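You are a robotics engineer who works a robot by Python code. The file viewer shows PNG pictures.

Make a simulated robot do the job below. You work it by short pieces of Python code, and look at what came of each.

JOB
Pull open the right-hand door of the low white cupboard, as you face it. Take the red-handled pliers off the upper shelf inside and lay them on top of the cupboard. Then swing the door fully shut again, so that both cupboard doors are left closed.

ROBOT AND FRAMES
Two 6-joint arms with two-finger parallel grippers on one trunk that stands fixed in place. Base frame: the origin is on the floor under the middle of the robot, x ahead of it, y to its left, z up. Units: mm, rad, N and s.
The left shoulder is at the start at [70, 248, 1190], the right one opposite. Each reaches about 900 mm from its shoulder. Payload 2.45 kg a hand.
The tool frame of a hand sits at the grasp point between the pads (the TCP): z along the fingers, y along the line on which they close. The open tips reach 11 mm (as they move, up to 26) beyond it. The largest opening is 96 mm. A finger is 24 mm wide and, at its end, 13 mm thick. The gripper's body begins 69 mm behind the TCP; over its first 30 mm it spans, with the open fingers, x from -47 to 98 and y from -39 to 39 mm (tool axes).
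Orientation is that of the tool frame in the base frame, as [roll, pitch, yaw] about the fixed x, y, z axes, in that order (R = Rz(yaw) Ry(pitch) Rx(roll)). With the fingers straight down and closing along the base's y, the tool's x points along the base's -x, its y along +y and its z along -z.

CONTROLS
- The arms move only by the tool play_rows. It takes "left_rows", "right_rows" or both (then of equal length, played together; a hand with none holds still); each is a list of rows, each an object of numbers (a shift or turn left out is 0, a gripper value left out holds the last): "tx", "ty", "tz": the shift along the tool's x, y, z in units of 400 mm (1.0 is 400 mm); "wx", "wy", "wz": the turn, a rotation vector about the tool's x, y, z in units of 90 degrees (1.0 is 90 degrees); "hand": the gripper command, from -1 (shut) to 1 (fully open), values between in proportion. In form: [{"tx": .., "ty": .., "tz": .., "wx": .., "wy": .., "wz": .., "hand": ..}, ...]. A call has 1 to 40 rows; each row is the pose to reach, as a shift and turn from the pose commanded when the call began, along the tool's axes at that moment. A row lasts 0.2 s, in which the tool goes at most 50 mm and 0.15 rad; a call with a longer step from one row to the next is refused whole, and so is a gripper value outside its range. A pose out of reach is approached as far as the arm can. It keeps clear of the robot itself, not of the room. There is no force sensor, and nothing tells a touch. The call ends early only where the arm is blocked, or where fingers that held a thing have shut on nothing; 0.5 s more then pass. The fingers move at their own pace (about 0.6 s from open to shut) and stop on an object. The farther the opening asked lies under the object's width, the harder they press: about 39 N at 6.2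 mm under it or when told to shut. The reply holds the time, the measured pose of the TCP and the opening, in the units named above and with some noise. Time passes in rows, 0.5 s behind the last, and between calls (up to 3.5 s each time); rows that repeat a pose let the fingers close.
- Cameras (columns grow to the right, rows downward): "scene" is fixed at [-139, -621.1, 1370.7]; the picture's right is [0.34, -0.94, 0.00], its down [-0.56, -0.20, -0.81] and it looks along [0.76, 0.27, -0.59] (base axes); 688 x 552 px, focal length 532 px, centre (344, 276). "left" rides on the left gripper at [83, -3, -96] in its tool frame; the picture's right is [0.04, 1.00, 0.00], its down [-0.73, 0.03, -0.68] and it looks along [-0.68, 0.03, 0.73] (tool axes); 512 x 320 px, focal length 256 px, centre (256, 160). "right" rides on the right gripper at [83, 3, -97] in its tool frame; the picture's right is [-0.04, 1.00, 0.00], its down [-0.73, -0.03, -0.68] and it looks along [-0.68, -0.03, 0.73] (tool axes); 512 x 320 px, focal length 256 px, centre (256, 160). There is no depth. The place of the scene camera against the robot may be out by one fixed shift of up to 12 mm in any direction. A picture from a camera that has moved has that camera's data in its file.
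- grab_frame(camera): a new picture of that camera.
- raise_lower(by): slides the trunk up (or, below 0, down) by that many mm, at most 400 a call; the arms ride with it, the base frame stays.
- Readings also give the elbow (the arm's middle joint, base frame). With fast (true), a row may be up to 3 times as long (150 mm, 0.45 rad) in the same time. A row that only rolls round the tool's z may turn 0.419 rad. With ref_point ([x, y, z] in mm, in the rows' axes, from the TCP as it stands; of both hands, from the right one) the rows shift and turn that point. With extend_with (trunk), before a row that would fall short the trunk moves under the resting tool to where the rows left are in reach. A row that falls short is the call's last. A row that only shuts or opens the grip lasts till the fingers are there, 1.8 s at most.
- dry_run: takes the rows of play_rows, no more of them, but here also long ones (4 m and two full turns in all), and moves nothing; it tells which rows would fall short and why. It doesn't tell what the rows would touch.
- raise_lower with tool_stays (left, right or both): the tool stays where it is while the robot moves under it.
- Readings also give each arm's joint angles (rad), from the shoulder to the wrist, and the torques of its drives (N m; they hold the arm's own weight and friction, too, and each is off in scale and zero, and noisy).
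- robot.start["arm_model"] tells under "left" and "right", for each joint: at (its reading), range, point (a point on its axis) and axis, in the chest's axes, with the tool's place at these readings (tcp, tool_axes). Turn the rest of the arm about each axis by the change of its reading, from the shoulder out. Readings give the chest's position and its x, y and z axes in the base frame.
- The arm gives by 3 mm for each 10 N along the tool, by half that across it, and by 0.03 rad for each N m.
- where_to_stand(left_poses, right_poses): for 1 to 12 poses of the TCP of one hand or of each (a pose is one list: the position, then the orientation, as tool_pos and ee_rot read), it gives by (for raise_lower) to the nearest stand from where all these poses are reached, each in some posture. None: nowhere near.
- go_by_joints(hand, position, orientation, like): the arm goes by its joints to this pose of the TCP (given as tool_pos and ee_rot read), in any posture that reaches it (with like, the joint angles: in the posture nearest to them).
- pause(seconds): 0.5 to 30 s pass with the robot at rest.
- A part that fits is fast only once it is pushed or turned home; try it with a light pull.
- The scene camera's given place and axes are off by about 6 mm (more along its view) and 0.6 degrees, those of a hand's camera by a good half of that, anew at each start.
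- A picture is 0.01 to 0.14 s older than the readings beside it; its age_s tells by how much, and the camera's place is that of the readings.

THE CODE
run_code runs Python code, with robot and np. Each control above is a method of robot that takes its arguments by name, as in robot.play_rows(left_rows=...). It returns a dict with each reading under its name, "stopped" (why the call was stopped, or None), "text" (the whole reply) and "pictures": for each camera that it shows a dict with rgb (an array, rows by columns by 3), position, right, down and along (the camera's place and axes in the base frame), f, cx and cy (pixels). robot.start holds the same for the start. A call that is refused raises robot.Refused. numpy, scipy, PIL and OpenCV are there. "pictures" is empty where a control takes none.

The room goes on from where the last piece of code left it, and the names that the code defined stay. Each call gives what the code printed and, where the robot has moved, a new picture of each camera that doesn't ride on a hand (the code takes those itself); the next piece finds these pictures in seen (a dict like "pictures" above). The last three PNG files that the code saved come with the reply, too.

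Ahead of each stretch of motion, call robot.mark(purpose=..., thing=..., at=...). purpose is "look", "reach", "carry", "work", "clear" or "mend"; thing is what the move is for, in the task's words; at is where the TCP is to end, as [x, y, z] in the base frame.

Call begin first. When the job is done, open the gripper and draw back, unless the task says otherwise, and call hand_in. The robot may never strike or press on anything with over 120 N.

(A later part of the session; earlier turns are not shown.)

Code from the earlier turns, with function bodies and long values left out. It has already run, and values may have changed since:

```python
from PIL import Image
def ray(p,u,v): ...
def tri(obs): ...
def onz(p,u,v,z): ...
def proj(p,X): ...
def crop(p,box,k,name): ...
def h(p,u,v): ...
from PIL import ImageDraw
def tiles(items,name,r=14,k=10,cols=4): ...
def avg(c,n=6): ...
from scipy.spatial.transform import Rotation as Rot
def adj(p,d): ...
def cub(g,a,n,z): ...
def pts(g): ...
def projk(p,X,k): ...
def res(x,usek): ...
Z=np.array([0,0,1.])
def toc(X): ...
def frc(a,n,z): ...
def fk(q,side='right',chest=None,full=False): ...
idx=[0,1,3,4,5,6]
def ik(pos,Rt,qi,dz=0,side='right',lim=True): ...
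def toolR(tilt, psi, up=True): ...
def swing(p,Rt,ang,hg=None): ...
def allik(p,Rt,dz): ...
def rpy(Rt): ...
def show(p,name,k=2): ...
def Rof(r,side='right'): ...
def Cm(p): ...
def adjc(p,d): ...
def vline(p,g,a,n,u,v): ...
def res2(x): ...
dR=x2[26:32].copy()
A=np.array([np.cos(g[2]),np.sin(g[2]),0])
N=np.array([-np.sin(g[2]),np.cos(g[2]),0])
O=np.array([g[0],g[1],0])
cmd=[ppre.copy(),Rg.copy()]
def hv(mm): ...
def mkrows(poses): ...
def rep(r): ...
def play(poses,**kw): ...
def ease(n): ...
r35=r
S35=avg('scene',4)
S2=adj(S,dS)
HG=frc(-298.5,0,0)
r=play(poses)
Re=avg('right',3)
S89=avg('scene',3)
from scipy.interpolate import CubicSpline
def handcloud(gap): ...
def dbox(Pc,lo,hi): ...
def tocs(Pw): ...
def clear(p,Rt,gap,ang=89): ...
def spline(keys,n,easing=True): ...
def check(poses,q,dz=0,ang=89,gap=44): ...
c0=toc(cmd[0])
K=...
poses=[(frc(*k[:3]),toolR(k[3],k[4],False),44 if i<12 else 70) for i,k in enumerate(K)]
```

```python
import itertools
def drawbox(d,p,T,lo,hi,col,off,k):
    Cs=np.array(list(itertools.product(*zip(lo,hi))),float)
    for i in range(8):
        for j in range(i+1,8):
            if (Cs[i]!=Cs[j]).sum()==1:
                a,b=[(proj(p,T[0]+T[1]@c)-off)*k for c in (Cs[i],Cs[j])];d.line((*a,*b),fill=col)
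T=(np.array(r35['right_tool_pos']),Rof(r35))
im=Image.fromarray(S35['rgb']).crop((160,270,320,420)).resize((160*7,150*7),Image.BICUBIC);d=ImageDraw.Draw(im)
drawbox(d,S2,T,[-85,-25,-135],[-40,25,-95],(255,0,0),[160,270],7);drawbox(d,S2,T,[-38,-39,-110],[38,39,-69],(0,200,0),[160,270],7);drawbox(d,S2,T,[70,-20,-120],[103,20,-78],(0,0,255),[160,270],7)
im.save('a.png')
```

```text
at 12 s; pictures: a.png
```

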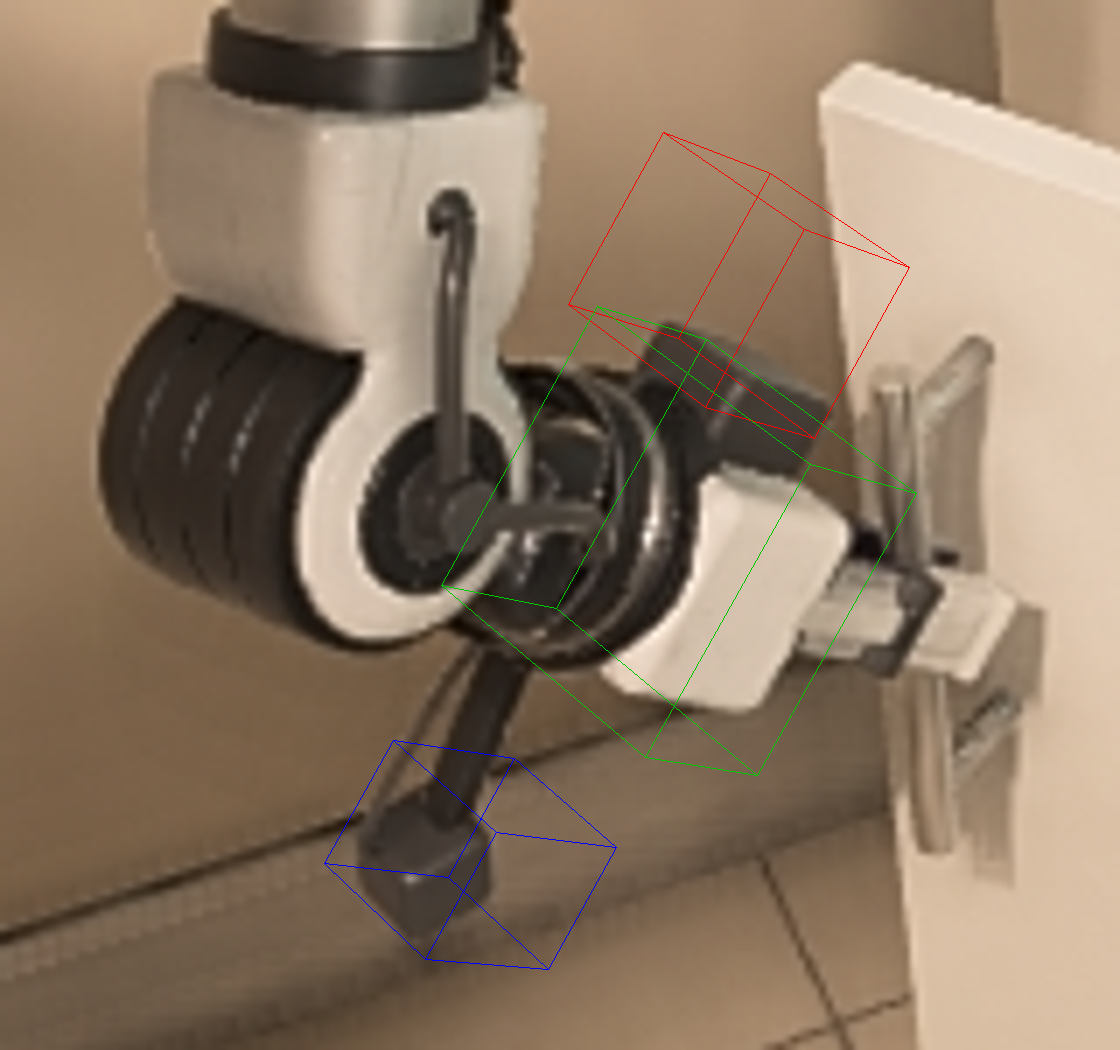

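```python
def boxpts(lo,hi,st=10):
    return np.array(list(itertools.product(*[np.linspace(a,b,max(2,int(abs(b-a)/st)+1)) for a,b in zip(lo,hi)])))
from functools import lru_cache
@lru_cache(None)
def handcloud(gap):
    tip=26 if gap<20 else 26-15*((gap-20)/76)**2
    h2=gap/2;P=[]
    for s in(-1,1):
        P+=[boxpts([-12,s*h2,tip-40],[12,s*(h2+13),tip]),boxpts([-15,s*(h2+8),tip-58],[15,s*(h2+26),tip-38])]
        P+=[boxpts([-12,s*(y-8),z],[12,s*(y+8),z]) for y,z in zip(np.linspace(h2+16,30,5),np.linspace(tip-48,-69,5))]
    P+=[boxpts([-47,-39,-170],[40,39,-69]),boxpts([68,-17,-122],[103,17,-86]),boxpts([-42,-58,-250],[42,58,-168])]
    return np.vstack(P)
def armclear(q,dz,ang=89):
    _,_,ps=fk(q,chest=np.array(robot.start['chest position'])+[0,0,dz],full=True)
    out={}
    for nm,(i,j),rad in [('fore',(4,5),55),('elb',(3,4),65),('upper',(2,3),60)]:
        Pw=np.linspace(ps[i],ps[j],25);Pd=tocs(HG+Rot.from_euler('z',-ang,degrees=True).apply(Pw-HG))
        out[nm]=(round(dbox(Pd,[-299,-18,80],[0,0,798])-rad),round(min(dbox(tocs(Pw),[-300,-422,780],[300,-19,799]),dbox(tocs(Pw),[0,-19,80],[300,0,799]))-rad))
    return out
def check(poses,q,dz=0,ang=89,gap=44):
    pp,RR=cmd
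    for p,Rt,gp in poses:
        gap=gap if gp is None else gp
        q,e=ik(p,Rt,q,dz);print(toc(p).round(),'%3.0f %.2f'%(np.linalg.norm(p-pp),Rot.from_matrix(RR.T@Rt).magnitude()),q[idx],round(e,3),{k:v for k,v in clear(p,Rt,gap,ang).items() if v<80},{k:v for k,v in armclear(q,dz,ang).items() if min(v)<80});pp,RR=p,Rt
    return q
check(poses,np.array(r['right_joint angles']))
```

```text
[-346.  256.  683.]  10 0.00 [ 1.25  0.94  2.01 -1.15  1.22 -0.63] 0.0 {'door': 18, 'bar': 12, 'table': 27} {}
[-364.  263.  683.]  20 0.01 [ 1.22  0.98  2.01 -1.18  1.22 -0.64] 0.0 {'door': 36, 'bar': 14, 'table': 24} {}
[-377.  286.  675.]  27 0.07 [ 1.13  0.92  2.04 -1.09  1.33 -0.65] 0.0 {'door': 50, 'bar': 23, 'table': 42} {}
[-372.  317.  660.]  35 0.13 [ 1.03  0.74  2.09 -0.86  1.51 -0.6 ] 0.0 {'door': 55, 'bar': 32, 'table': 74} {}
[-358.  341.  648.]  30 0.12 [ 0.97  0.55  2.13 -0.64  1.64 -0.48] 0.0 {'door': 57, 'bar': 44} {'elb': (74, 202)}
[-338.  355.  640.]  26 0.11 [ 0.96  0.39  2.15 -0.43  1.71 -0.32] 0.0 {'door': 47, 'bar': 54} {'fore': (42, 242), 'elb': (39, 207)}
[-315.  362.  635.]  25 0.11 [ 0.98  0.24  2.16 -0.23  1.72 -0.15] 0.0 {'door': 37, 'bar': 62} {'fore': (23, 261), 'elb': (30, 224)}
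[-290.  364.  632.]  24 0.11 [ 1.01  0.1   2.16 -0.04  1.69  0.03] 0.0 {'door': 27, 'bar': 66} {'fore': (31, 282), 'elb': (42, 248)}
[-266.  361.  631.]  24 0.11 [ 1.06 -0.02  2.15  0.12  1.62  0.19] 0.0 {'door': 24, 'bar': 66} {'fore': (50, 301), 'elb': (73, 275)}
[-243.  351.  632.]  25 0.11 [ 1.13 -0.11  2.13  0.26  1.53  0.33] 0.0 {'door': 20, 'bar': 64} {'fore': (68, 316)}
[-222.  334.  637.]  27 0.11 [ 1.2  -0.17  2.12  0.36  1.41  0.43] 0.0 {'door': 18, 'bar': 62} {'fore': (76, 324)}
[-204.  310.  644.]  31 0.10 [ 1.29 -0.19  2.1   0.43  1.29  0.49] 0.0 {'door': 24, 'bar': 57} {'fore': (73, 325)}
[-189.  282.  652.]  34 0.09 [ 1.36 -0.18  2.07  0.47  1.17  0.51] 0.0 {'door': 22, 'bar': 47} {'fore': (64, 319)}
[-178.  250.  660.]  34 0.07 [ 1.43 -0.14  2.04  0.5   1.08  0.49] 0.0 {'door': 34, 'bar': 54} {'fore': (59, 309)}
[-172.  219.  667.]  33 0.05 [ 1.48 -0.09  2.    0.51  1.01  0.45] 0.0 {'door': 42, 'bar': 60} {'fore': (57, 288)}
[-169.  187.  672.]  32 0.03 [ 1.52 -0.02  1.96  0.51  0.95  0.39] 0.0 {'door': 46, 'bar': 68} {'fore': (58, 264)}
[-169.  157.  676.]  30 0.01 [1.54 0.04 1.92 0.5  0.91 0.32] 0.0 {'door': 47} {'fore': (61, 240)}
[-170.  138.  679.]  19 0.01 [1.56 0.08 1.89 0.5  0.89 0.28] 0.0 {'door': 47, 'bar': 77} {'fore': (62, 224)}
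[-170.  130.  680.]   9 0.00 [1.56 0.1  1.88 0.49 0.88 0.26] 0.0 {'door': 47, 'bar': 77} {'fore': (63, 217)}
at 12 s; pictures: none, as the robot has not moved
```

```python
K=spline([[*c0,45,74],[-370,268,683,46,73],[-372,319,667,52,64],[-313,366,648,59,46],[-221,345,645,59,22],[-171,250,662,57,4],[-165,135,680,55,0]],18)
poses=[(frc(*k[:3]),toolR(k[3],k[4],False),44 if i<12 else 70) for i,k in enumerate(K)]
check(poses,np.array(r['right_joint angles']));d=robot.dry_run(right_rows=mkrows(poses))['text'];print(d)
assert 'every row' in d
robot.mark(purpose='clear',thing='handle of the right-hand cupboard door',at=poses[2][0].round(1).tolist())
r=play([(cmd[0],cmd[1],44)])
Rf=avg('right',2);show(Rf,'r.png')
```

```text
[-346.  256.  683.]  10 0.00 [ 1.25  0.94  2.01 -1.15  1.22 -0.63] 0.0 {'door': 18, 'bar': 12, 'table': 26} {}
[-365.  264.  684.]  21 0.01 [ 1.22  0.98  2.01 -1.18  1.22 -0.64] 0.0 {'door': 37, 'bar': 14, 'table': 25} {}
[-377.  290.  677.]  29 0.08 [ 1.13  0.92  2.05 -1.07  1.34 -0.66] 0.0 {'door': 50, 'bar': 24, 'table': 46} {}
[-370.  323.  665.]  37 0.14 [ 1.03  0.72  2.13 -0.83  1.54 -0.61] 0.0 {'door': 56, 'bar': 35} {}
[-353.  347.  657.]  30 0.13 [ 0.98  0.53  2.17 -0.6   1.67 -0.47] 0.0 {'door': 55, 'bar': 49} {'fore': (77, 235), 'elb': (71, 202)}
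[-331.  361.  651.]  27 0.12 [ 0.99  0.35  2.2  -0.37  1.73 -0.29] 0.0 {'door': 46, 'bar': 61} {'fore': (41, 247), 'elb': (42, 211)}
[-305.  367.  647.]  27 0.11 [ 1.02  0.18  2.21 -0.16  1.73 -0.09] 0.0 {'door': 35, 'bar': 68} {'fore': (34, 270), 'elb': (41, 233)}
[-277.  368.  644.]  27 0.12 [1.06 0.03 2.21 0.04 1.67 0.1 ] 0.0 {'door': 31, 'bar': 71} {'fore': (50, 294), 'elb': (67, 264)}
[-250.  363.  643.]  27 0.12 [ 1.12 -0.09  2.19  0.2   1.57  0.28] 0.0 {'door': 28, 'bar': 72} {'fore': (71, 316)}
[-226.  349.  644.]  28 0.12 [ 1.2  -0.18  2.16  0.33  1.45  0.41] 0.0 {'door': 27, 'bar': 72} {}
[-204.  326.  648.]  31 0.12 [ 1.28 -0.22  2.13  0.42  1.31  0.49] 0.0 {'door': 28, 'bar': 67} {}
[-187.  297.  653.]  35 0.11 [ 1.36 -0.22  2.09  0.48  1.19  0.52] 0.0 {'door': 39, 'bar': 66} {'fore': (75, 329)}
[-174.  263.  660.]  36 0.09 [ 1.42 -0.19  2.05  0.52  1.08  0.51] 0.0 {'door': 37, 'bar': 59} {'fore': (68, 319)}
[-167.  229.  666.]  35 0.06 [ 1.47 -0.13  2.    0.54  1.    0.47] 0.0 {'door': 47, 'bar': 65} {'fore': (65, 298)}
[-164.  195.  671.]  34 0.03 [ 1.51 -0.06  1.96  0.54  0.95  0.4 ] 0.0 {'door': 51, 'bar': 71} {'fore': (64, 272)}
[-164.  164.  676.]  32 0.01 [1.54 0.01 1.92 0.52 0.91 0.34] 0.0 {'door': 52} {'fore': (66, 246)}
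[-165.  144.  679.]  20 0.01 [1.55 0.06 1.89 0.51 0.89 0.29] 0.0 {'door': 52} {'fore': (67, 229)}
[-165.  135.  680.]   9 0.00 [1.56 0.07 1.88 0.51 0.88 0.27] 0.0 {'door': 52} {'fore': (67, 222)}
every row is in reach
stopped None t 13.3 tcp [ 255.8 -389.8  681.7] cup [-334.44  253.93  681.7 ] err(tool) [-1.1   0.68  1.52] rot err mrad [-1.08 -4.61  4.48] gap 44.2
 q [1.25, 0.913, 0.0, 2.016, -1.127, 1.237, -0.628] tau [9.31, 5.63, -1.15, 2.34, -0.58, 1.02, 0.21] chest [2.6, -1.8, 1188.5]
at 13 s; pictures: scene, r.png
```

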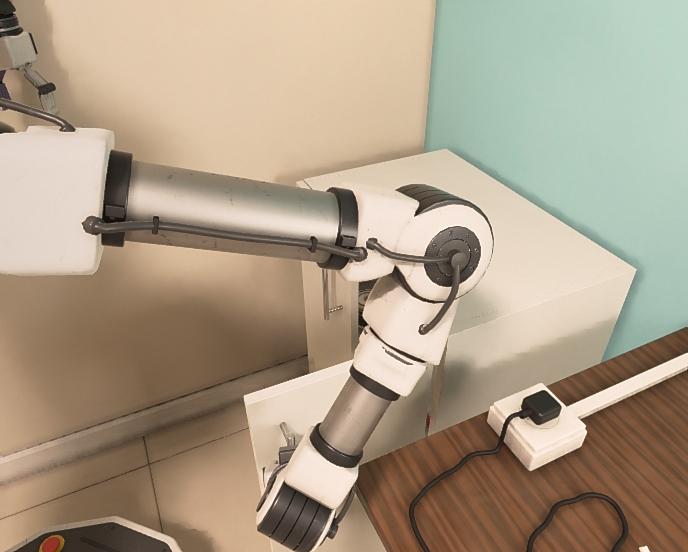

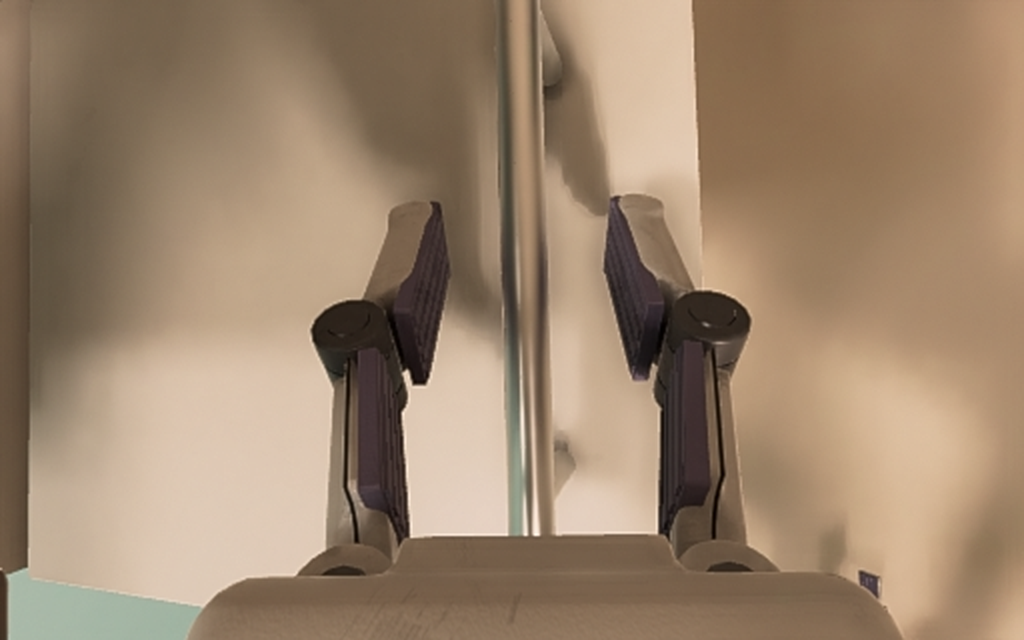

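```python
robot.mark(purpose='reach',thing='red-handled pliers',at=frc(-185,-90,470).round(1).tolist())
r=play(poses);rv1=r
V1=avg('right',4);Image.fromarray(V1['rgb']).resize((1536,960),Image.LANCZOS).save('r.png');Sv1=avg('scene',4);crop(Sv1,(220,220,480,460),4,'s.png')
```

```text
stopped None t 17.5 tcp [ 461.9 -354.   681. ] cup [-163.35  133.57  681.  ] err(tool) [-1.75  1.65  0.  ] rot err mrad [-2.11  4.86  0.7 ] gap 70.0
 q [1.566, 0.075, 0.0, 1.895, 0.497, 0.883, 0.283] tau [20.5, 1.93, -0.55, -0.01, 0.03, 0.93, 0.3] chest [5.2, 0.9, 1189.6]
at 17 s; pictures: scene, r.png, s.png
```

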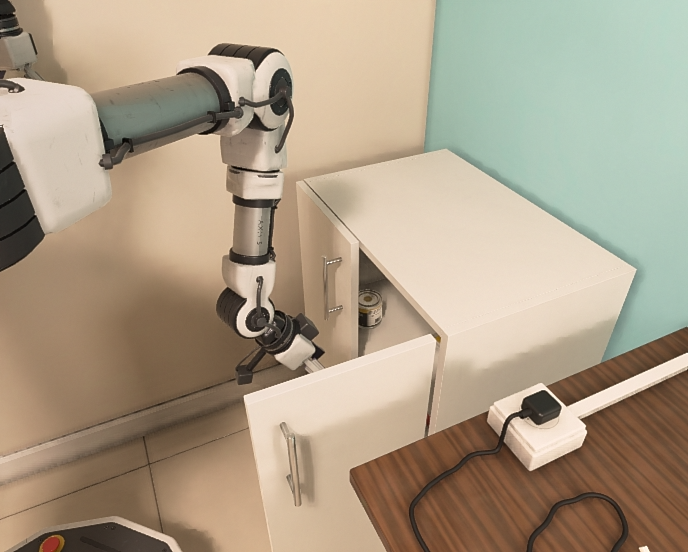

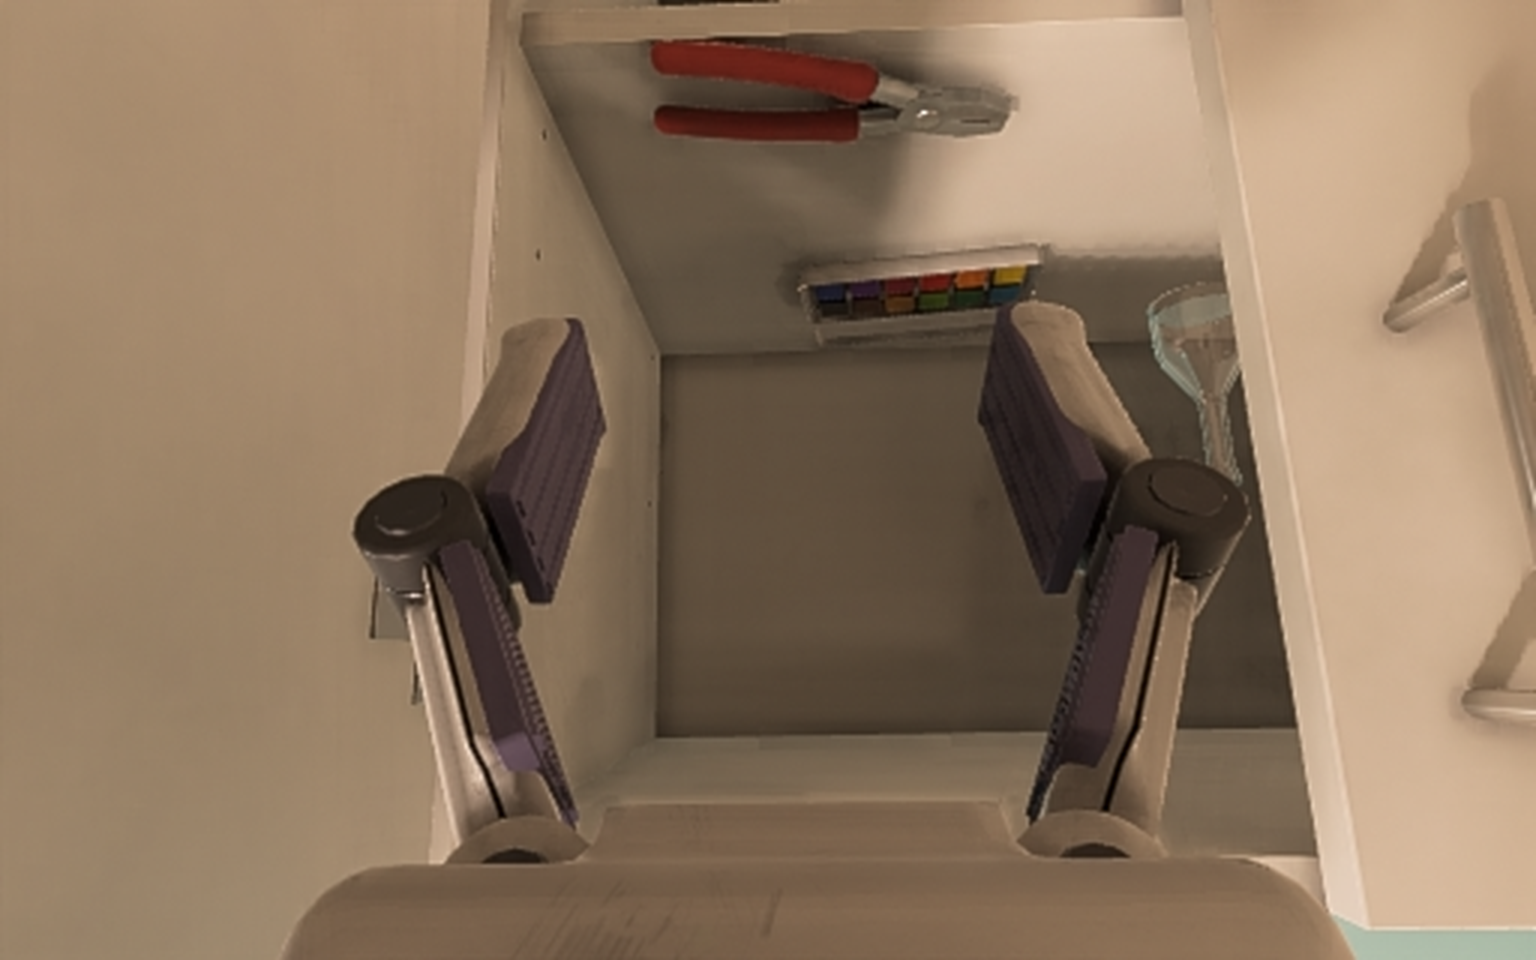

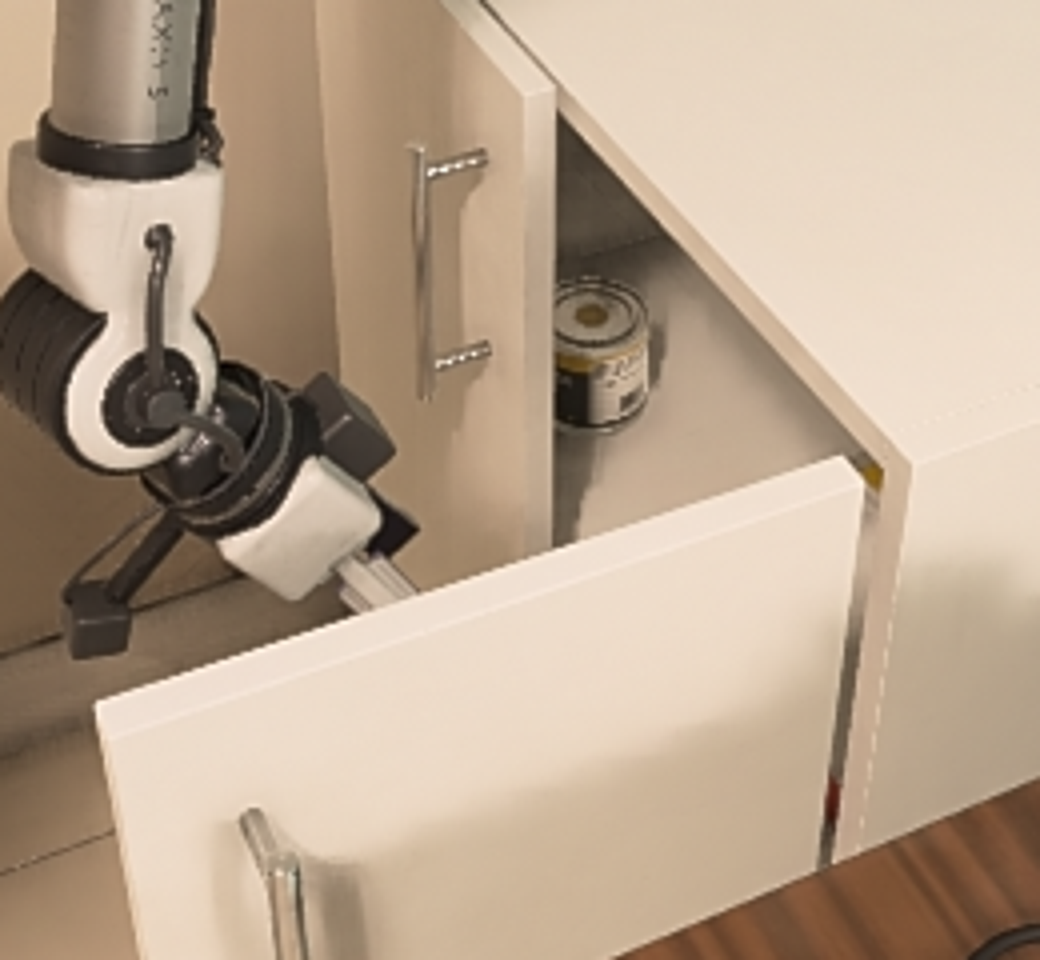

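```python
c=adjc(V1,dR)
def onplane(p,u,v,nrm,pt):
    o,d=ray(p,u,v);return o+d*((pt-o)@nrm)/(d@nrm)
for uv in [(524,48),(590,200),(661,356),(657,738),(524,13)]:print('wall',toc(onplane(c,uv[0]/3,uv[1]/3,A,frc(-281.5,0,0))))
print('back',toc(onplane(c,661/3,356/3,N,frc(0,-412,0))),toc(onplane(c,657/3,738/3,N,frc(0,-412,0))))
print('ldoor corner',proj(c,frc(1.5,0,797.6))*3,'seen (1367,929)')
print('scene shelf/left wall',toc(onplane(S2,220+640/4,220+241/4,A,frc(281.5,0,0))))
for zs in (445,):
  for n,uv,dz in [('edge',(524,48),0),('edge',(1180,17),0),('h1 end',(652,57),7),('h1 mid',(765,66),7),('h1 neck',(876,83),7),('h2 end',(655,120),7),('h2 mid',(765,124),7),('h2 neck',(858,125),7),('pivot',(926,119),11),('tip',(1008,112),5),('box',(803,272),0),('box',(1042,247),0)]:
    print(n,toc(onz(c,uv[0]/3,uv[1]/3,zs+dz)))
crop(V1,(205,0,355,60),9,'a.png')
```

```text
wall [-281.5   -40.77  444.04]
wall [-281.5  -157.06  447.11]
wall [-281.5  -408.99  446.64]
wall [-281.5  -416.6   783.31]
wall [-281.5   -38.24  427.53]
back [-282.03 -412.    445.43] [-280.7  -412.    782.85]
ldoor corner [1367.91  931.07] seen (1367,929)
scene shelf/left wall [ 281.5  -226.56  446.48]
edge [-281.09  -39.73  445.  ]
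edge [ 11.58 -37.31 445.  ]
h1 end [-222.57  -40.31  452.  ]
h1 mid [-171.85  -48.49  452.  ]
h1 neck [-119.61  -62.15  452.  ]
h2 end [-228.67  -82.14  452.  ]
h2 mid [-173.37  -88.24  452.  ]
h2 neck [-125.79  -91.67  452.  ]
pivot [-92.66 -83.79 456.  ]
tip [-50.19 -88.66 450.  ]
box [-152.07 -259.74  445.  ]
box [  12.61 -234.72  445.  ]
at 17 s; pictures: a.png
```

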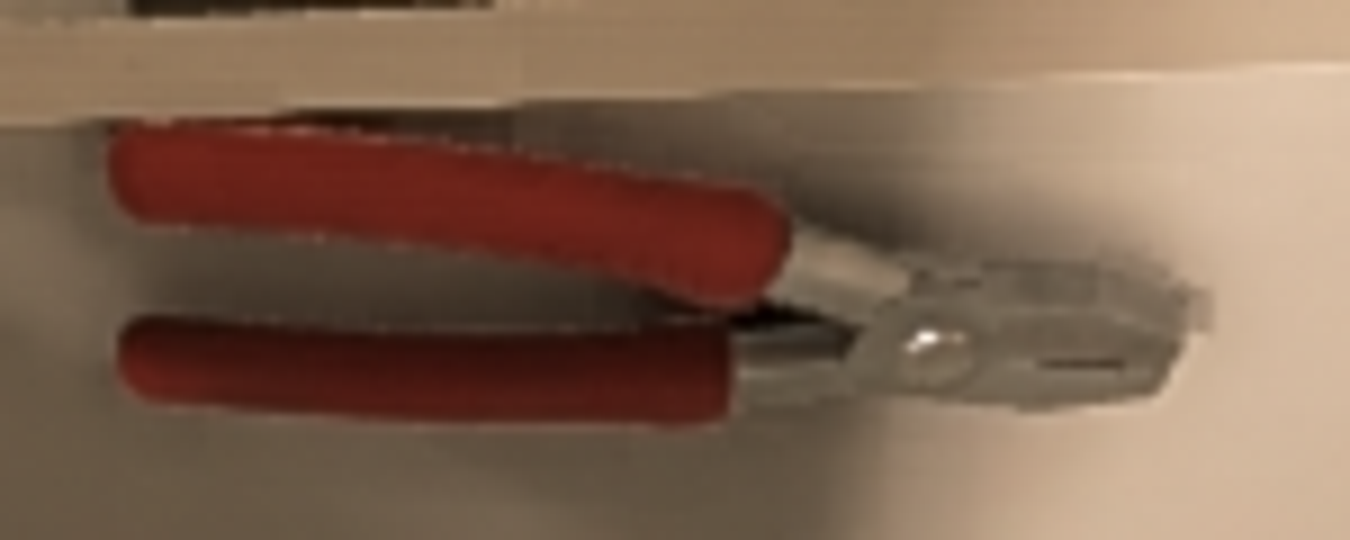

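```python
ZS=446.
pax=frc(-50,-88,0)-frc(-225.5,-61,0);pax/=np.linalg.norm(pax)
def graspR(pitch,lean,camleft=True,ax=None):
    ax=pax if ax is None else ax
    x=ax if camleft else -ax;z=-Z;R0=np.c_[x,np.cross(z,x),z]
    out=np.cross(Z,ax)   # ~ +n
    Rp=Rot.from_rotvec(-out*np.radians(pitch)).as_matrix()  # wrist toward -ax
    Rl=Rot.from_rotvec(-ax*np.radians(lean)).as_matrix()    # wrist toward +n
    return Rl@Rp@R0
@lru_cache(None)
def handcloud(gap):
    tip=26 if gap<20 else 26-15*((gap-20)/76)**2
    h2=gap/2;P=[]
    for s in(-1,1):
        P+=[boxpts([-12,s*h2,tip-40],[12,s*(h2+13),tip]),boxpts([-15,s*(h2+8),tip-58],[15,s*(h2+26),tip-38])]
        P+=[boxpts([-12,s*(y-8),z],[12,s*(y+8),z]) for y,z in zip(np.linspace(h2+16,30,5),np.linspace(tip-48,-69,5))]
    P+=[boxpts([-47,-39,-207],[40,39,-69]),boxpts([68,-17,-122],[103,17,-86])]
    return np.vstack(P)
def armclear(q,dz,ang=89):
    _,_,ps=fk(q,chest=np.array(robot.start['chest position'])+[0,0,dz],full=True)
    out={}
    fa=(ps[4]-ps[5]);fa/=np.linalg.norm(fa)
    for nm,(p0,p1),rad in [('fore',(ps[5],ps[5]+fa*170),45),('fore2',(ps[5]+fa*200,ps[5]+fa*270),52),('elb',(ps[3],ps[3]),65),('upper',(ps[2],ps[3]),55)]:
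        Pw=np.linspace(p0,p1,25);Pd=tocs(HG+Rot.from_euler('z',-ang,degrees=True).apply(Pw-HG));Pc=tocs(Pw)
        out[nm]=(round(min(dbox(Pd,[-299,-18,80],[0,0,798]),dbox(Pc,[-300,-422,80],[-281,-19,799]))-rad),round(min(dbox(Pc,[-300,-422,781],[300,-19,799]),dbox(Pc,[0,-19,80],[300,0,799]))-rad))
    return out
gc=frc(-137,-74.5,ZS+7)
qn=np.array(r['right_joint angles'])
for lean in [0,4]:
  for pitch in [0,10,20]:
    Rt=graspR(pitch,lean);p=gc-Rt[:,2]*19
    for dz in [-190,-210,-240,-280]:
        q,e=ik(p,Rt,[1.5,.3,0,.8,2.5,.6,-3+1.5*0],dz);q2,e2=ik(p,Rt,[1.5,.3,0,.8,0,-.6,1],dz)
        print(lean,pitch,dz,q[idx],round(e,3),q2[idx],round(e2,3),armclear(q2,dz))
```

```text
0 0 -190 [ 1.45  0.32  0.87  2.86  0.5  -0.71] 0.216 [ 1.25  0.36  0.43  0.15 -0.85  2.07] 0.0 {'fore': (54, -8), 'fore2': (37, 35), 'elb': (14, 127), 'upper': (24, 137)}
0 0 -210 [ 1.5   0.33  0.92  2.86  0.51 -0.73] 0.198 [ 1.36  0.37  0.59  0.11 -0.79  2.07] 0.0 {'fore': (57, -15), 'fore2': (44, 29), 'elb': (30, 123), 'upper': (40, 133)}
0 0 -240 [ 1.58  0.36  0.99  2.86  0.53 -0.75] 0.171 [ 1.48  0.39  0.75  0.05 -0.74  2.09] 0.0 {'fore': (57, -20), 'fore2': (46, 24), 'elb': (40, 119), 'upper': (50, 129)}
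0 0 -280 [ 1.68  0.38  1.06  2.86  0.56 -0.78] 0.136 [ 1.61  0.41  0.89 -0.02 -0.72  2.12] 0.0 {'fore': (55, -24), 'fore2': (45, 21), 'elb': (43, 116), 'upper': (48, 126)}
0 10 -190 [ 1.51  0.36  1.04  2.86  0.25 -0.7 ] 0.284 [ 1.35  0.42  0.67  0.4  -0.65  1.79] 0.0 {'fore': (30, -17), 'fore2': (23, 28), 'elb': (37, 125), 'upper': (47, 135)}
0 10 -210 [ 1.56  0.37  1.09  2.86  0.26 -0.72] 0.268 [ 1.43  0.43  0.77  0.37 -0.61  1.79] 0.0 {'fore': (30, -20), 'fore2': (25, 25), 'elb': (44, 123), 'upper': (54, 133)}
0 10 -240 [ 1.65  0.4   1.16  2.86  0.29 -0.76] 0.242 [ 1.53  0.45  0.89  0.31 -0.58  1.8 ] 0.0 {'fore': (29, -24), 'fore2': (25, 22), 'elb': (49, 120), 'upper': (59, 130)}
0 10 -280 [ 1.75  0.43  1.23  2.86  0.33 -0.8 ] 0.207 [ 1.66  0.47  1.02  0.22 -0.56  1.85] 0.0 {'fore': (25, -26), 'fore2': (21, 19), 'elb': (49, 117), 'upper': (57, 127)}
0 20 -190 [ 1.37  0.47  0.77  0.78 -0.59  1.4 ] 0.0 [ 1.37  0.47  0.77  0.78 -0.59  1.4 ] 0.0 {'fore': (3, -14), 'fore2': (1, 24), 'elb': (39, 122), 'upper': (49, 132)}
0 20 -210 [ 1.59  0.4   1.22  2.86  0.05 -0.71] 0.35 [ 1.44  0.49  0.87  0.75 -0.56  1.39] 0.0 {'fore': (2, -18), 'fore2': (2, 21), 'elb': (44, 120), 'upper': (54, 130)}
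0 20 -240 [ 1.68  0.43  1.29  2.86  0.07 -0.75] 0.327 [ 1.55  0.51  0.98  0.69 -0.53  1.4 ] 0.0 {'fore': (0, -21), 'fore2': (1, 18), 'elb': (48, 117), 'upper': (58, 127)}
0 20 -280 [ 1.79  0.48  1.36  2.86  0.12 -0.8 ] 0.292 [ 1.67  0.54  1.1   0.59 -0.5   1.46] 0.0 {'fore': (-6, -23), 'fore2': (-4, 15), 'elb': (48, 114), 'upper': (58, 124)}
4 0 -190 [ 1.44  0.32  0.87  2.86  0.46 -0.7 ] 0.154 [ 1.34  0.35  0.62  0.06 -0.67  2.12] 0.0 {'fore': (61, -9), 'fore2': (50, 38), 'elb': (43, 132), 'upper': (53, 142)}
4 0 -210 [ 1.5   0.34  0.93  2.86  0.47 -0.72] 0.136 [ 1.42  0.36  0.73  0.02 -0.64  2.13] 0.0 {'fore': (62, -13), 'fore2': (52, 35), 'elb': (51, 130), 'upper': (61, 140)}
4 0 -240 [ 1.58  0.36  1.    2.86  0.49 -0.75] 0.11 [ 1.53  0.38  0.86 -0.04 -0.61  2.16] 0.0 {'fore': (61, -16), 'fore2': (53, 31), 'elb': (56, 127), 'upper': (65, 137)}
4 0 -280 [ 1.68  0.38  1.07  2.86  0.52 -0.78] 0.075 [ 1.65  0.4   0.99 -0.12 -0.6   2.21] 0.0 {'fore': (58, -18), 'fore2': (50, 29), 'elb': (56, 124), 'upper': (58, 134)}
4 10 -190 [ 1.5   0.36  1.05  2.86  0.21 -0.71] 0.225 [ 1.4   0.41  0.8   0.39 -0.5   1.77] 0.0 {'fore': (35, -13), 'fore2': (31, 34), 'elb': (55, 132), 'upper': (65, 142)}
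4 10 -210 [ 1.56  0.37  1.1   2.86  0.22 -0.73] 0.209 [ 1.47  0.42  0.88  0.35 -0.48  1.78] 0.0 {'fore': (35, -15), 'fore2': (32, 32), 'elb': (59, 130), 'upper': (69, 140)}
4 10 -240 [ 1.64  0.4   1.17  2.86  0.24 -0.76] 0.184 [ 1.57  0.44  0.99  0.28 -0.45  1.81] 0.0 {'fore': (33, -18), 'fore2': (30, 29), 'elb': (61, 127), 'upper': (71, 137)}
4 10 -280 [ 1.75  0.44  1.24  2.86  0.28 -0.8 ] 0.15 [ 1.69  0.47  1.1   0.16 -0.44  1.89] 0.0 {'fore': (28, -20), 'fore2': (25, 27), 'elb': (60, 124), 'upper': (66, 134)}
4 20 -190 [ 1.41  0.47  0.88  0.86 -0.47  1.28] 0.0 [ 1.41  0.47  0.88  0.86 -0.47  1.28] 0.0 {'fore': (7, -10), 'fore2': (8, 30), 'elb': (53, 128), 'upper': (63, 138)}
4 20 -210 [ 1.48  0.48  0.96  0.84 -0.44  1.27] 0.0 [ 1.48  0.48  0.96  0.84 -0.44  1.27] 0.0 {'fore': (6, -12), 'fore2': (8, 27), 'elb': (56, 126), 'upper': (66, 136)}
4 20 -240 [ 1.58  0.51  1.06  0.78 -0.41  1.29] 0.0 [ 1.58  0.51  1.06  0.78 -0.41  1.29] 0.0 {'fore': (2, -15), 'fore2': (6, 24), 'elb': (58, 123), 'upper': (68, 133)}
4 20 -280 [ 1.78  0.48  1.37  2.86  0.07 -0.82] 0.24 [ 1.7   0.54  1.17  0.65 -0.38  1.36] 0.0 {'fore': (-4, -17), 'fore2': (1, 22), 'elb': (58, 120), 'upper': (68, 130)}
at 17 s; pictures: none, as the robot has not moved
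```

```python
def tipz(p,r,gap,uvs,k):
    c=adjc(p,dR);T=(np.array(r['right_tool_pos']),Rof(r));out=[]
    for (u,v),sx in uvs:
        X=onplane(c,u/k,v/k,T[1][:,0],T[0]+T[1][:,0]*11.7*sx);out.append(T[1].T@(X-T[0]))
    print(gap,np.array(out).round(1).tolist())
tipz(V1,rv1,70,[((581,320),1),((606,427),-1),((999,308),1),((978,417),-1)],3)
tipz(V1,rv1,44,[((440,203),1),((451,270),-1),((611,198),1),((604,264),-1)],2)
tipz(V1,rv1,96,[((163.8,118.2),1),((176,154.5),-1),((364,112.6),1),((353.3,149.5),-1)],1)
gc=frc(-149,-59,ZS+7)
for lean in [5,7,9]:
  for pitch in [0,4]:
    Rt=graspR(pitch,lean);p=gc-Rt[:,2]*17
    for dz in [-140,-155,-170,-190]:
        q2,e2=ik(p,Rt,[1.5,.3,0,.8,0,-.6,1],dz)
        print(lean,pitch,dz,q2[idx],round(e2,3),armclear(q2,dz))
# forearm overlay
q=np.array(rv1['right_joint angles']);pf,Rf_,ps=fk(q,chest=rv1['chest position'],full=True)
W=np.array(rv1['right_tool_pos'])-206.6*Rof(rv1)[:,2];fa=ps[4]-ps[5];fa/=np.linalg.norm(fa);ya=np.cross(fa,Rof(rv1)[:,2]);ya/=np.linalg.norm(ya);T=(W,np.c_[np.cross(ya,fa),ya,fa])
im=Image.fromarray(Sv1['rgb']).crop((190,150,330,360)).resize((140*5,210*5),Image.BICUBIC);d=ImageDraw.Draw(im)
drawbox(d,S2,T,[-33,-38,38],[33,38,105],(255,0,0),[190,150],5);drawbox(d,S2,T,[-1,-38,-1],[1,38,1],(0,255,0),[190,150],5);im.save('a.png')
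```

```text
70 [[11.7, -36.8, 19.5], [-11.7, -36.6, 19.1], [11.7, 35.0, 19.5], [-11.7, 34.8, 19.4]]
44 [[11.7, -23.6, 24.0], [-11.7, -23.6, 25.6], [11.7, 21.6, 24.0], [-11.7, 22.1, 26.7]]
96 [[11.7, -49.8, 9.4], [-11.7, -49.4, 8.9], [11.7, 47.7, 9.5], [-11.7, 47.7, 9.7]]
5 0 -140 [ 1.2   0.33  0.5   0.12 -0.64  2.11] 0.0 {'fore': (52, 6), 'fore2': (42, 55), 'elb': (40, 148), 'upper': (50, 158)}
5 0 -155 [ 1.27  0.34  0.63  0.09 -0.59  2.11] 0.0 {'fore': (55, 1), 'fore2': (47, 50), 'elb': (52, 144), 'upper': (62, 154)}
5 0 -170 [ 1.34  0.35  0.72  0.06 -0.56  2.12] 0.0 {'fore': (56, -2), 'fore2': (50, 47), 'elb': (60, 142), 'upper': (70, 152)}
5 0 -190 [ 1.42  0.36  0.82  0.01 -0.53  2.14] 0.0 {'fore': (57, -5), 'fore2': (52, 44), 'elb': (66, 139), 'upper': (76, 149)}
5 4 -140 [ 1.23  0.36  0.6   0.24 -0.55  1.98] 0.0 {'fore': (43, 3), 'fore2': (37, 52), 'elb': (50, 147), 'upper': (60, 157)}
5 4 -155 [ 1.3   0.37  0.71  0.22 -0.51  1.97] 0.0 {'fore': (46, -1), 'fore2': (41, 49), 'elb': (59, 144), 'upper': (69, 154)}
5 4 -170 [ 1.36  0.38  0.79  0.19 -0.48  1.98] 0.0 {'fore': (47, -3), 'fore2': (43, 46), 'elb': (65, 142), 'upper': (75, 152)}
5 4 -190 [ 1.44  0.39  0.88  0.15 -0.46  2.  ] 0.0 {'fore': (47, -6), 'fore2': (44, 43), 'elb': (69, 139), 'upper': (79, 149)}
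7 0 -140 [ 1.23  0.33  0.59  0.07 -0.56  2.15] 0.0 {'fore': (55, 8), 'fore2': (48, 57), 'elb': (52, 150), 'upper': (62, 160)}
7 0 -155 [ 1.3   0.34  0.69  0.04 -0.52  2.15] 0.0 {'fore': (58, 4), 'fore2': (51, 53), 'elb': (61, 147), 'upper': (71, 157)}
7 0 -170 [ 1.36  0.35  0.78  0.01 -0.49  2.17] 0.0 {'fore': (59, 1), 'fore2': (54, 50), 'elb': (67, 145), 'upper': (77, 155)}
7 0 -190 [ 1.43  0.36  0.87 -0.04 -0.47  2.19] 0.0 {'fore': (60, -1), 'fore2': (55, 47), 'elb': (72, 142), 'upper': (82, 152)}
7 4 -140 [ 1.26  0.35  0.67  0.21 -0.47  2.  ] 0.0 {'fore': (47, 6), 'fore2': (42, 55), 'elb': (59, 150), 'upper': (69, 160)}
7 4 -155 [ 1.32  0.36  0.76  0.18 -0.44  2.  ] 0.0 {'fore': (48, 3), 'fore2': (45, 51), 'elb': (66, 147), 'upper': (76, 157)}
7 4 -170 [ 1.38  0.37  0.84  0.15 -0.42  2.01] 0.0 {'fore': (49, 0), 'fore2': (46, 49), 'elb': (71, 145), 'upper': (81, 155)}
7 4 -190 [ 1.45  0.38  0.93  0.1  -0.39  2.03] 0.0 {'fore': (49, -2), 'fore2': (47, 46), 'elb': (75, 142), 'upper': (85, 152)}
9 0 -140 [ 1.25  0.32  0.65  0.01 -0.49  2.19] 0.0 {'fore': (59, 11), 'fore2': (52, 59), 'elb': (61, 152), 'upper': (71, 162)}
9 0 -155 [ 1.32  0.33  0.75 -0.02 -0.46  2.21] 0.0 {'fore': (61, 8), 'fore2': (55, 56), 'elb': (68, 150), 'upper': (78, 160)}
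9 0 -170 [ 1.38  0.34  0.82 -0.06 -0.43  2.23] 0.0 {'fore': (62, 5), 'fore2': (57, 53), 'elb': (73, 147), 'upper': (83, 157)}
9 0 -190 [ 1.45  0.35  0.91 -0.11 -0.41  2.26] 0.0 {'fore': (62, 3), 'fore2': (58, 50), 'elb': (78, 145), 'upper': (88, 155)}
9 4 -140 [ 1.28  0.35  0.73  0.17 -0.41  2.03] 0.0 {'fore': (50, 9), 'fore2': (46, 57), 'elb': (67, 152), 'upper': (77, 162)}
9 4 -155 [ 1.34  0.36  0.81  0.14 -0.38  2.04] 0.0 {'fore': (51, 7), 'fore2': (48, 54), 'elb': (73, 149), 'upper': (83, 159)}
9 4 -170 [ 1.39  0.37  0.88  0.1  -0.35  2.06] 0.0 {'fore': (51, 4), 'fore2': (49, 52), 'elb': (77, 147), 'upper': (87, 157)}
9 4 -190 [ 1.46  0.38  0.97  0.05 -0.33  2.09] 0.0 {'fore': (51, 2), 'fore2': (50, 49), 'elb': (80, 145), 'upper': (90, 155)}
at 17 s; pictures: a.png
```

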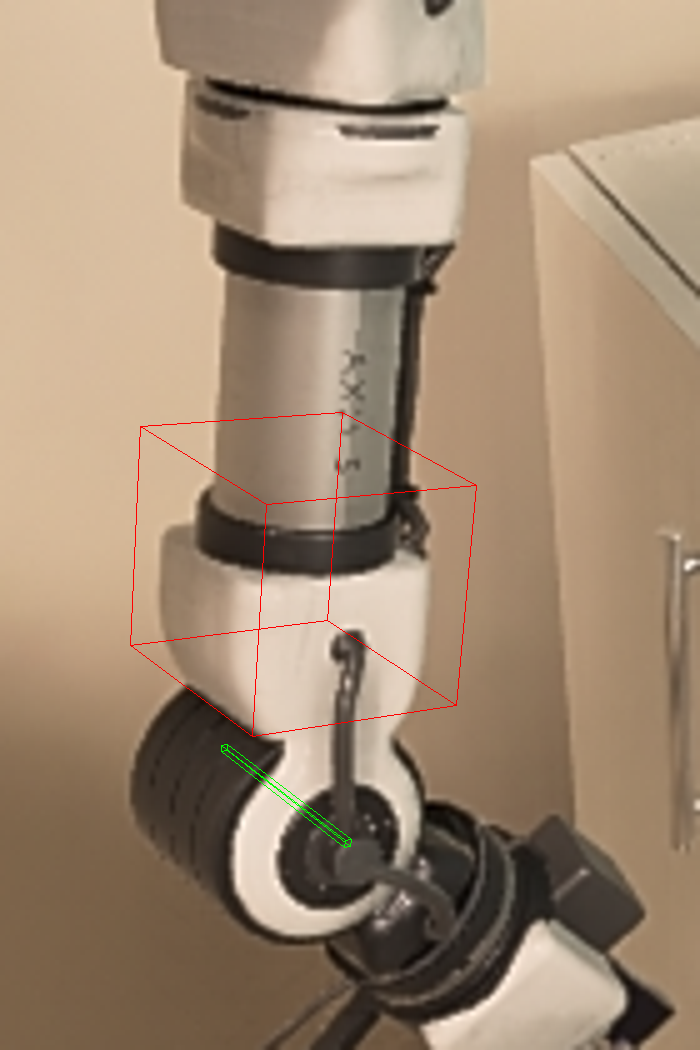

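```python
robot.mark(purpose='reach',thing='red-handled pliers',at=frc(-149,-58,472).round(1).tolist())
r=robot.raise_lower(by=-145);cmd[0]=cmd[0]+[0,0,-145];rep(r);rv2=r;print(r['left_tool_pos'])
DZ=r['chest position'][2]-robot.start['chest position'][2]
V2=avg('right',4);Image.fromarray(V2['rgb']).resize((1536,960),Image.LANCZOS).save('r.png')
c2=adjc(V2,dR);uv=proj(c2,frc(-140,-70,453));print(uv)
u0,v0=int(uv[0])-85,int(uv[1])-25;print(u0,v0);crop(V2,(u0,v0,u0+170,v0+50),8,'a.png')
```

```text
stopped None t 19.9 tcp [ 459.8 -353.8  536.1] cup [-164.69  135.19  536.1 ] err(tool) [-0.47  0.31 -1.01] rot err mrad [-2.11  2.86  0.7 ] gap 70.0
 q [1.566, 0.075, 0.0, 1.894, 0.501, 0.883, 0.281] tau [20.36, 1.03, -0.89, -0.69, 0.11, 0.79, 0.22] chest [4.2, -0.0, 1045.1]
[563.6, 247.2, 896.5]
[281.71 125.79]
196 100
at 20 s; pictures: scene, r.png, a.png
```

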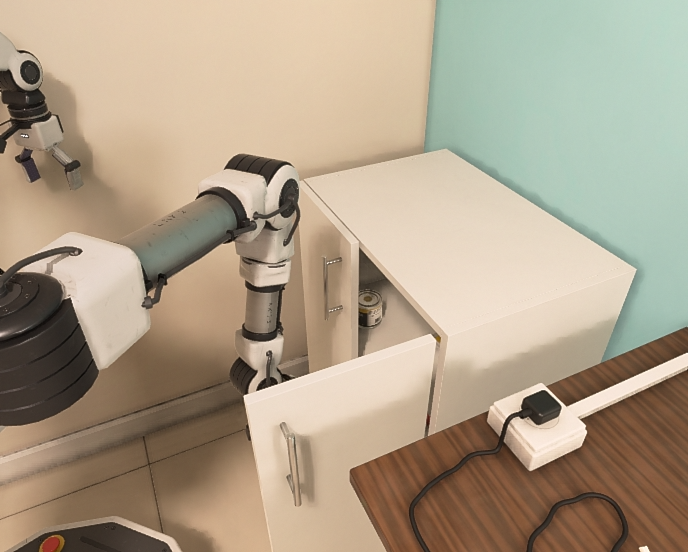

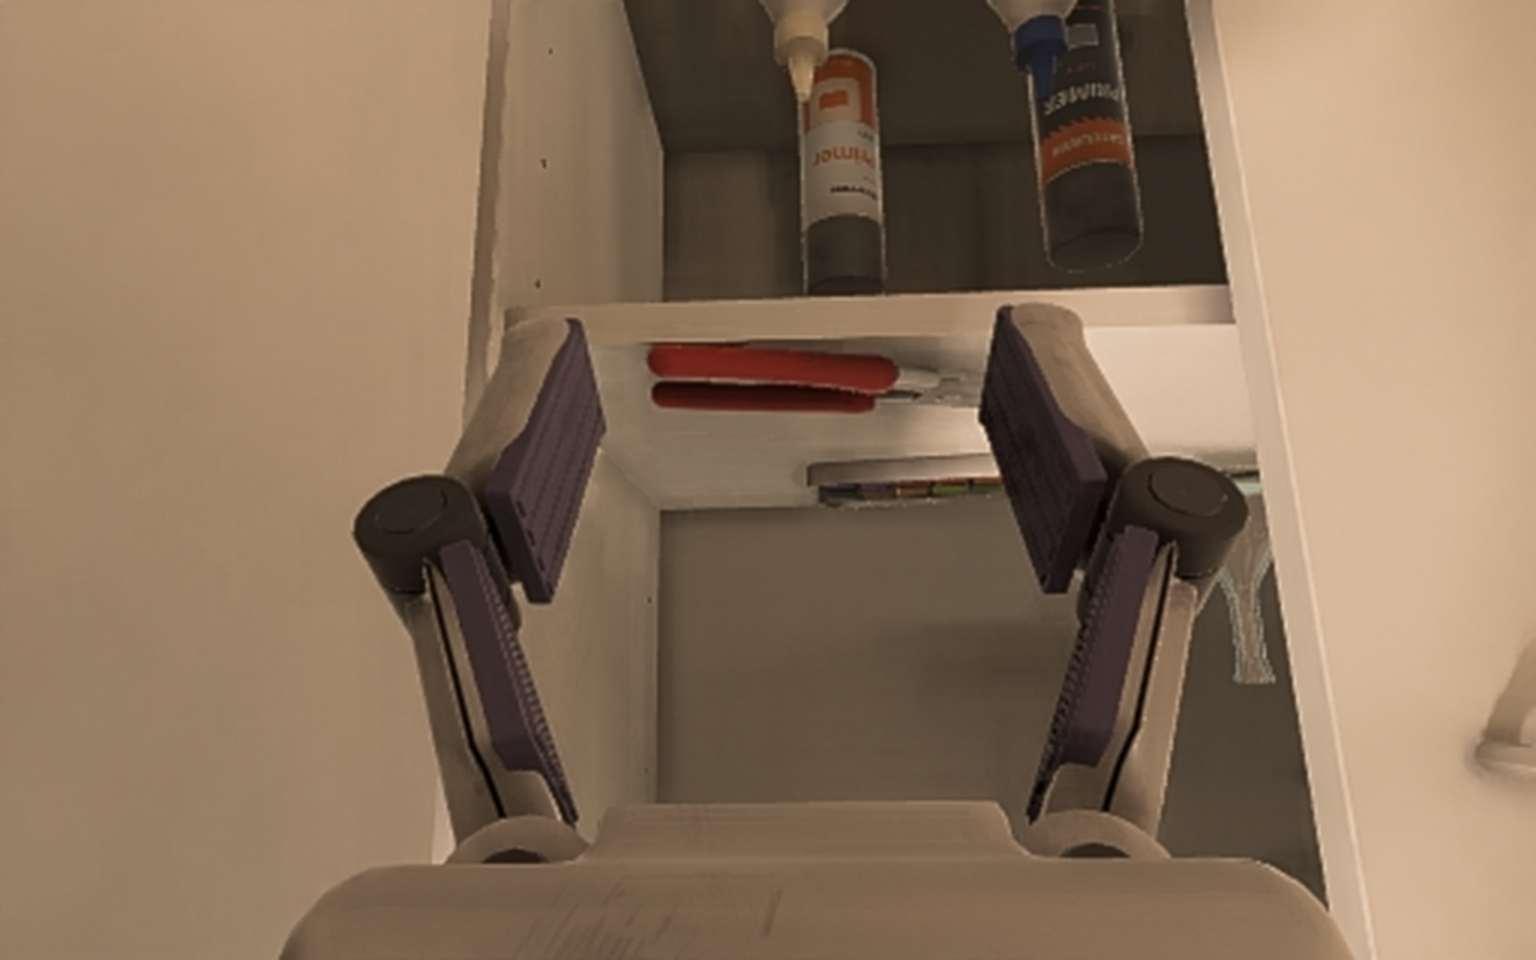

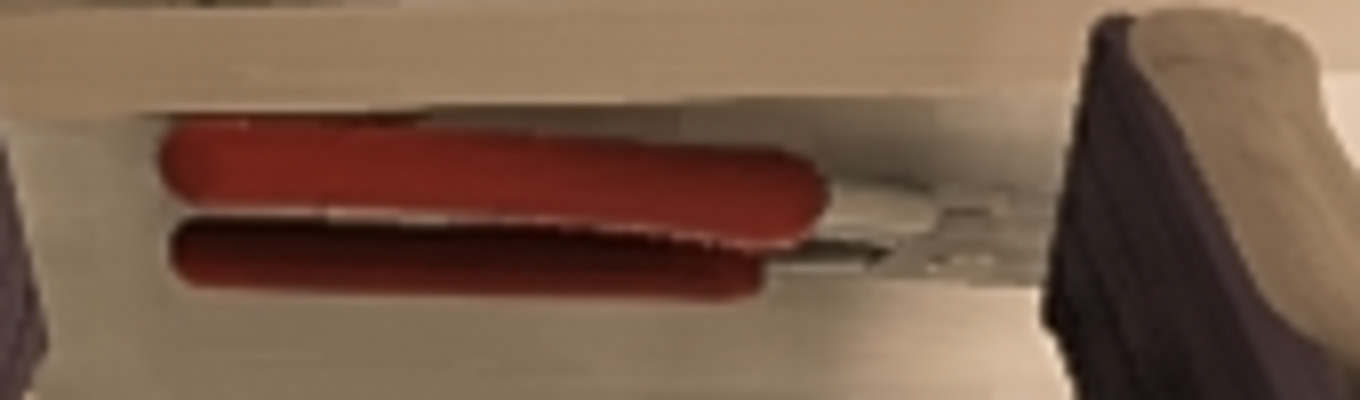

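```python
c1=adjc(V1,dR)
for n,a,b in [('h1 end',(108,172),(159,160)),('h1 neck',(793,240),(830,197)),('h2 end',(119,355),(169,250)),('h2 neck',(735,370),(767,268)),('pivot',(932,350),(970,262))]:
    X,e=tri([(c1,205+a[0]/9,a[1]/9),(c2,196+b[0]/8,100+b[1]/8)]);print(n,toc(X),np.round(e,1))
def lineplane(c,uv1,uv2):
    o,d1=ray(c,*uv1);_,d2=ray(c,*uv2);n=np.cross(d1,d2);n/=np.linalg.norm(n);return n,n@o
def lineat(pl,a):
    return toc(np.linalg.lstsq(np.array([p[0] for p in pl]+[A]),np.array([p[1] for p in pl]+[A@frc(a,0,0)]),rcond=None)[0])
e1=lineplane(c1,(205+0/9,125/9),(205+1350/9,65/9));e2=lineplane(c2,(196+20/8,100+119/8),(1235/3,323/3))
print('edge',lineat([e1,e2],-150),lineat([e1,e2],-220))
for nm,a,b in [('h1 at -150',((560,154),(560,268)),((580,134),(580,222))),('h2 at -150',((560,332),(560,424)),((590,230),(590,296)))]:
    X,e=tri([(c1,205+a[0][0]/9,(a[0][1]+a[1][1])/18),(c2,196+b[0][0]/8,100+(b[0][1]+b[1][1])/16)])
    w=[np.linalg.norm(X-c['position'])*np.arccos(ray(c,u0+p[0][0]/k,v0+p[0][1]/k)[1]@ray(c,u0+p[1][0]/k,v0+p[1][1]/k)[1]) for c,u0,v0,k,p in [(c1,205,0,9,a),(c2,196,100,8,b)]]
    print(nm,toc(X),np.round(e,1),np.round(w,1))
Rp=graspR(0,5);ph=frc(-149,0,512)
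qh,e=ik(ph,Rp,[1.5,.3,0,.8,0,-.6,2],DZ);print(qh,e)
qa=np.array(r['right_joint angles']);ch=np.array(robot.start['chest position'])+[0,0,DZ]
for s in np.linspace(0,1,11):
    q=qa+(qh-qa)*s;p,Rt=fk(q,chest=ch);print(toc(p).round(),clear(p,Rt,70),armclear(q,DZ))
```

```text
h1 end [-222.14  -37.12  455.04] [0.2 0.2]
h1 neck [-119.05  -52.28  458.61] [0.4 0.4]
h2 end [-227.55  -75.79  456.01] [0.1 0.1]
h2 neck [-126.2   -77.87  461.56] [0.1 0.1]
pivot [-94.26 -72.01 463.53] [1. 1.]
edge [-150.    -33.53  448.94] [-220.    -33.67  449.1 ]
h1 at -150 [-156.53  -47.32  456.08] [1.4 1.4] [15.3 13.5]
h2 at -150 [-155.35  -82.75  458.14] [0.5 0.5] [13.9 11.3]
[ 1.52  0.34  0.    1.15 -0.11 -0.31  2.27] 9.03516953285391e-14
[-165.  137.  539.] {'door': 51, 'bar': 89, 'table': 185, 'top': 219, 'ldoor': 165, 'lbar': 172, 'side': 151} {'fore': (65, 198), 'fore2': (130, 194), 'elb': (201, 242), 'upper': (186, 252)}
[-151.  127.  525.] {'door': 62, 'bar': 96, 'table': 196, 'top': 203, 'ldoor': 146, 'lbar': 155, 'side': 156} {'fore': (72, 183), 'fore2': (127, 182), 'elb': (195, 236), 'upper': (183, 246)}
[-139.  117.  514.] {'door': 71, 'bar': 105, 'table': 205, 'top': 184, 'ldoor': 128, 'lbar': 143, 'side': 162} {'fore': (79, 167), 'fore2': (124, 170), 'elb': (189, 231), 'upper': (181, 241)}
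[-129.  106.  506.] {'door': 72, 'bar': 116, 'table': 206, 'top': 163, 'ldoor': 114, 'lbar': 132, 'side': 160} {'fore': (85, 151), 'fore2': (121, 158), 'elb': (183, 225), 'upper': (179, 235)}
[-121.   94.  500.] {'door': 74, 'bar': 129, 'table': 208, 'top': 142, 'ldoor': 100, 'lbar': 121, 'side': 156} {'fore': (89, 134), 'fore2': (118, 147), 'elb': (178, 220), 'upper': (176, 230)}
[-117.   80.  497.] {'door': 77, 'bar': 141, 'table': 211, 'top': 123, 'ldoor': 86, 'lbar': 118, 'side': 149} {'fore': (92, 115), 'fore2': (114, 136), 'elb': (172, 215), 'upper': (174, 225)}
[-116.   66.  496.] {'door': 80, 'bar': 154, 'table': 213, 'top': 107, 'ldoor': 81, 'lbar': 104, 'side': 140} {'fore': (90, 96), 'fore2': (110, 126), 'elb': (167, 211), 'upper': (171, 221)}
[-119.   51.  497.] {'door': 83, 'bar': 167, 'table': 216, 'top': 94, 'ldoor': 86, 'lbar': 78, 'side': 125} {'fore': (87, 75), 'fore2': (107, 117), 'elb': (161, 206), 'upper': (168, 216)}
[-125.   35.  500.] {'door': 86, 'bar': 181, 'table': 219, 'top': 81, 'ldoor': 57, 'lbar': 68, 'side': 109} {'fore': (84, 54), 'fore2': (103, 109), 'elb': (156, 202), 'upper': (165, 212)}
[-135.   18.  505.] {'door': 89, 'bar': 196, 'table': 222, 'top': 68, 'ldoor': 37, 'lbar': 75, 'side': 95} {'fore': (79, 33), 'fore2': (100, 102), 'elb': (151, 198), 'upper': (161, 208)}
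[-149.   -0.  512.] {'door': 83, 'bar': 211, 'table': 212, 'top': 58, 'ldoor': 44, 'lbar': 83, 'side': 81} {'fore': (74, 11), 'fore2': (96, 96), 'elb': (146, 194), 'upper': (156, 204)}
at 20 s; pictures: none, as the robot has not moved
```

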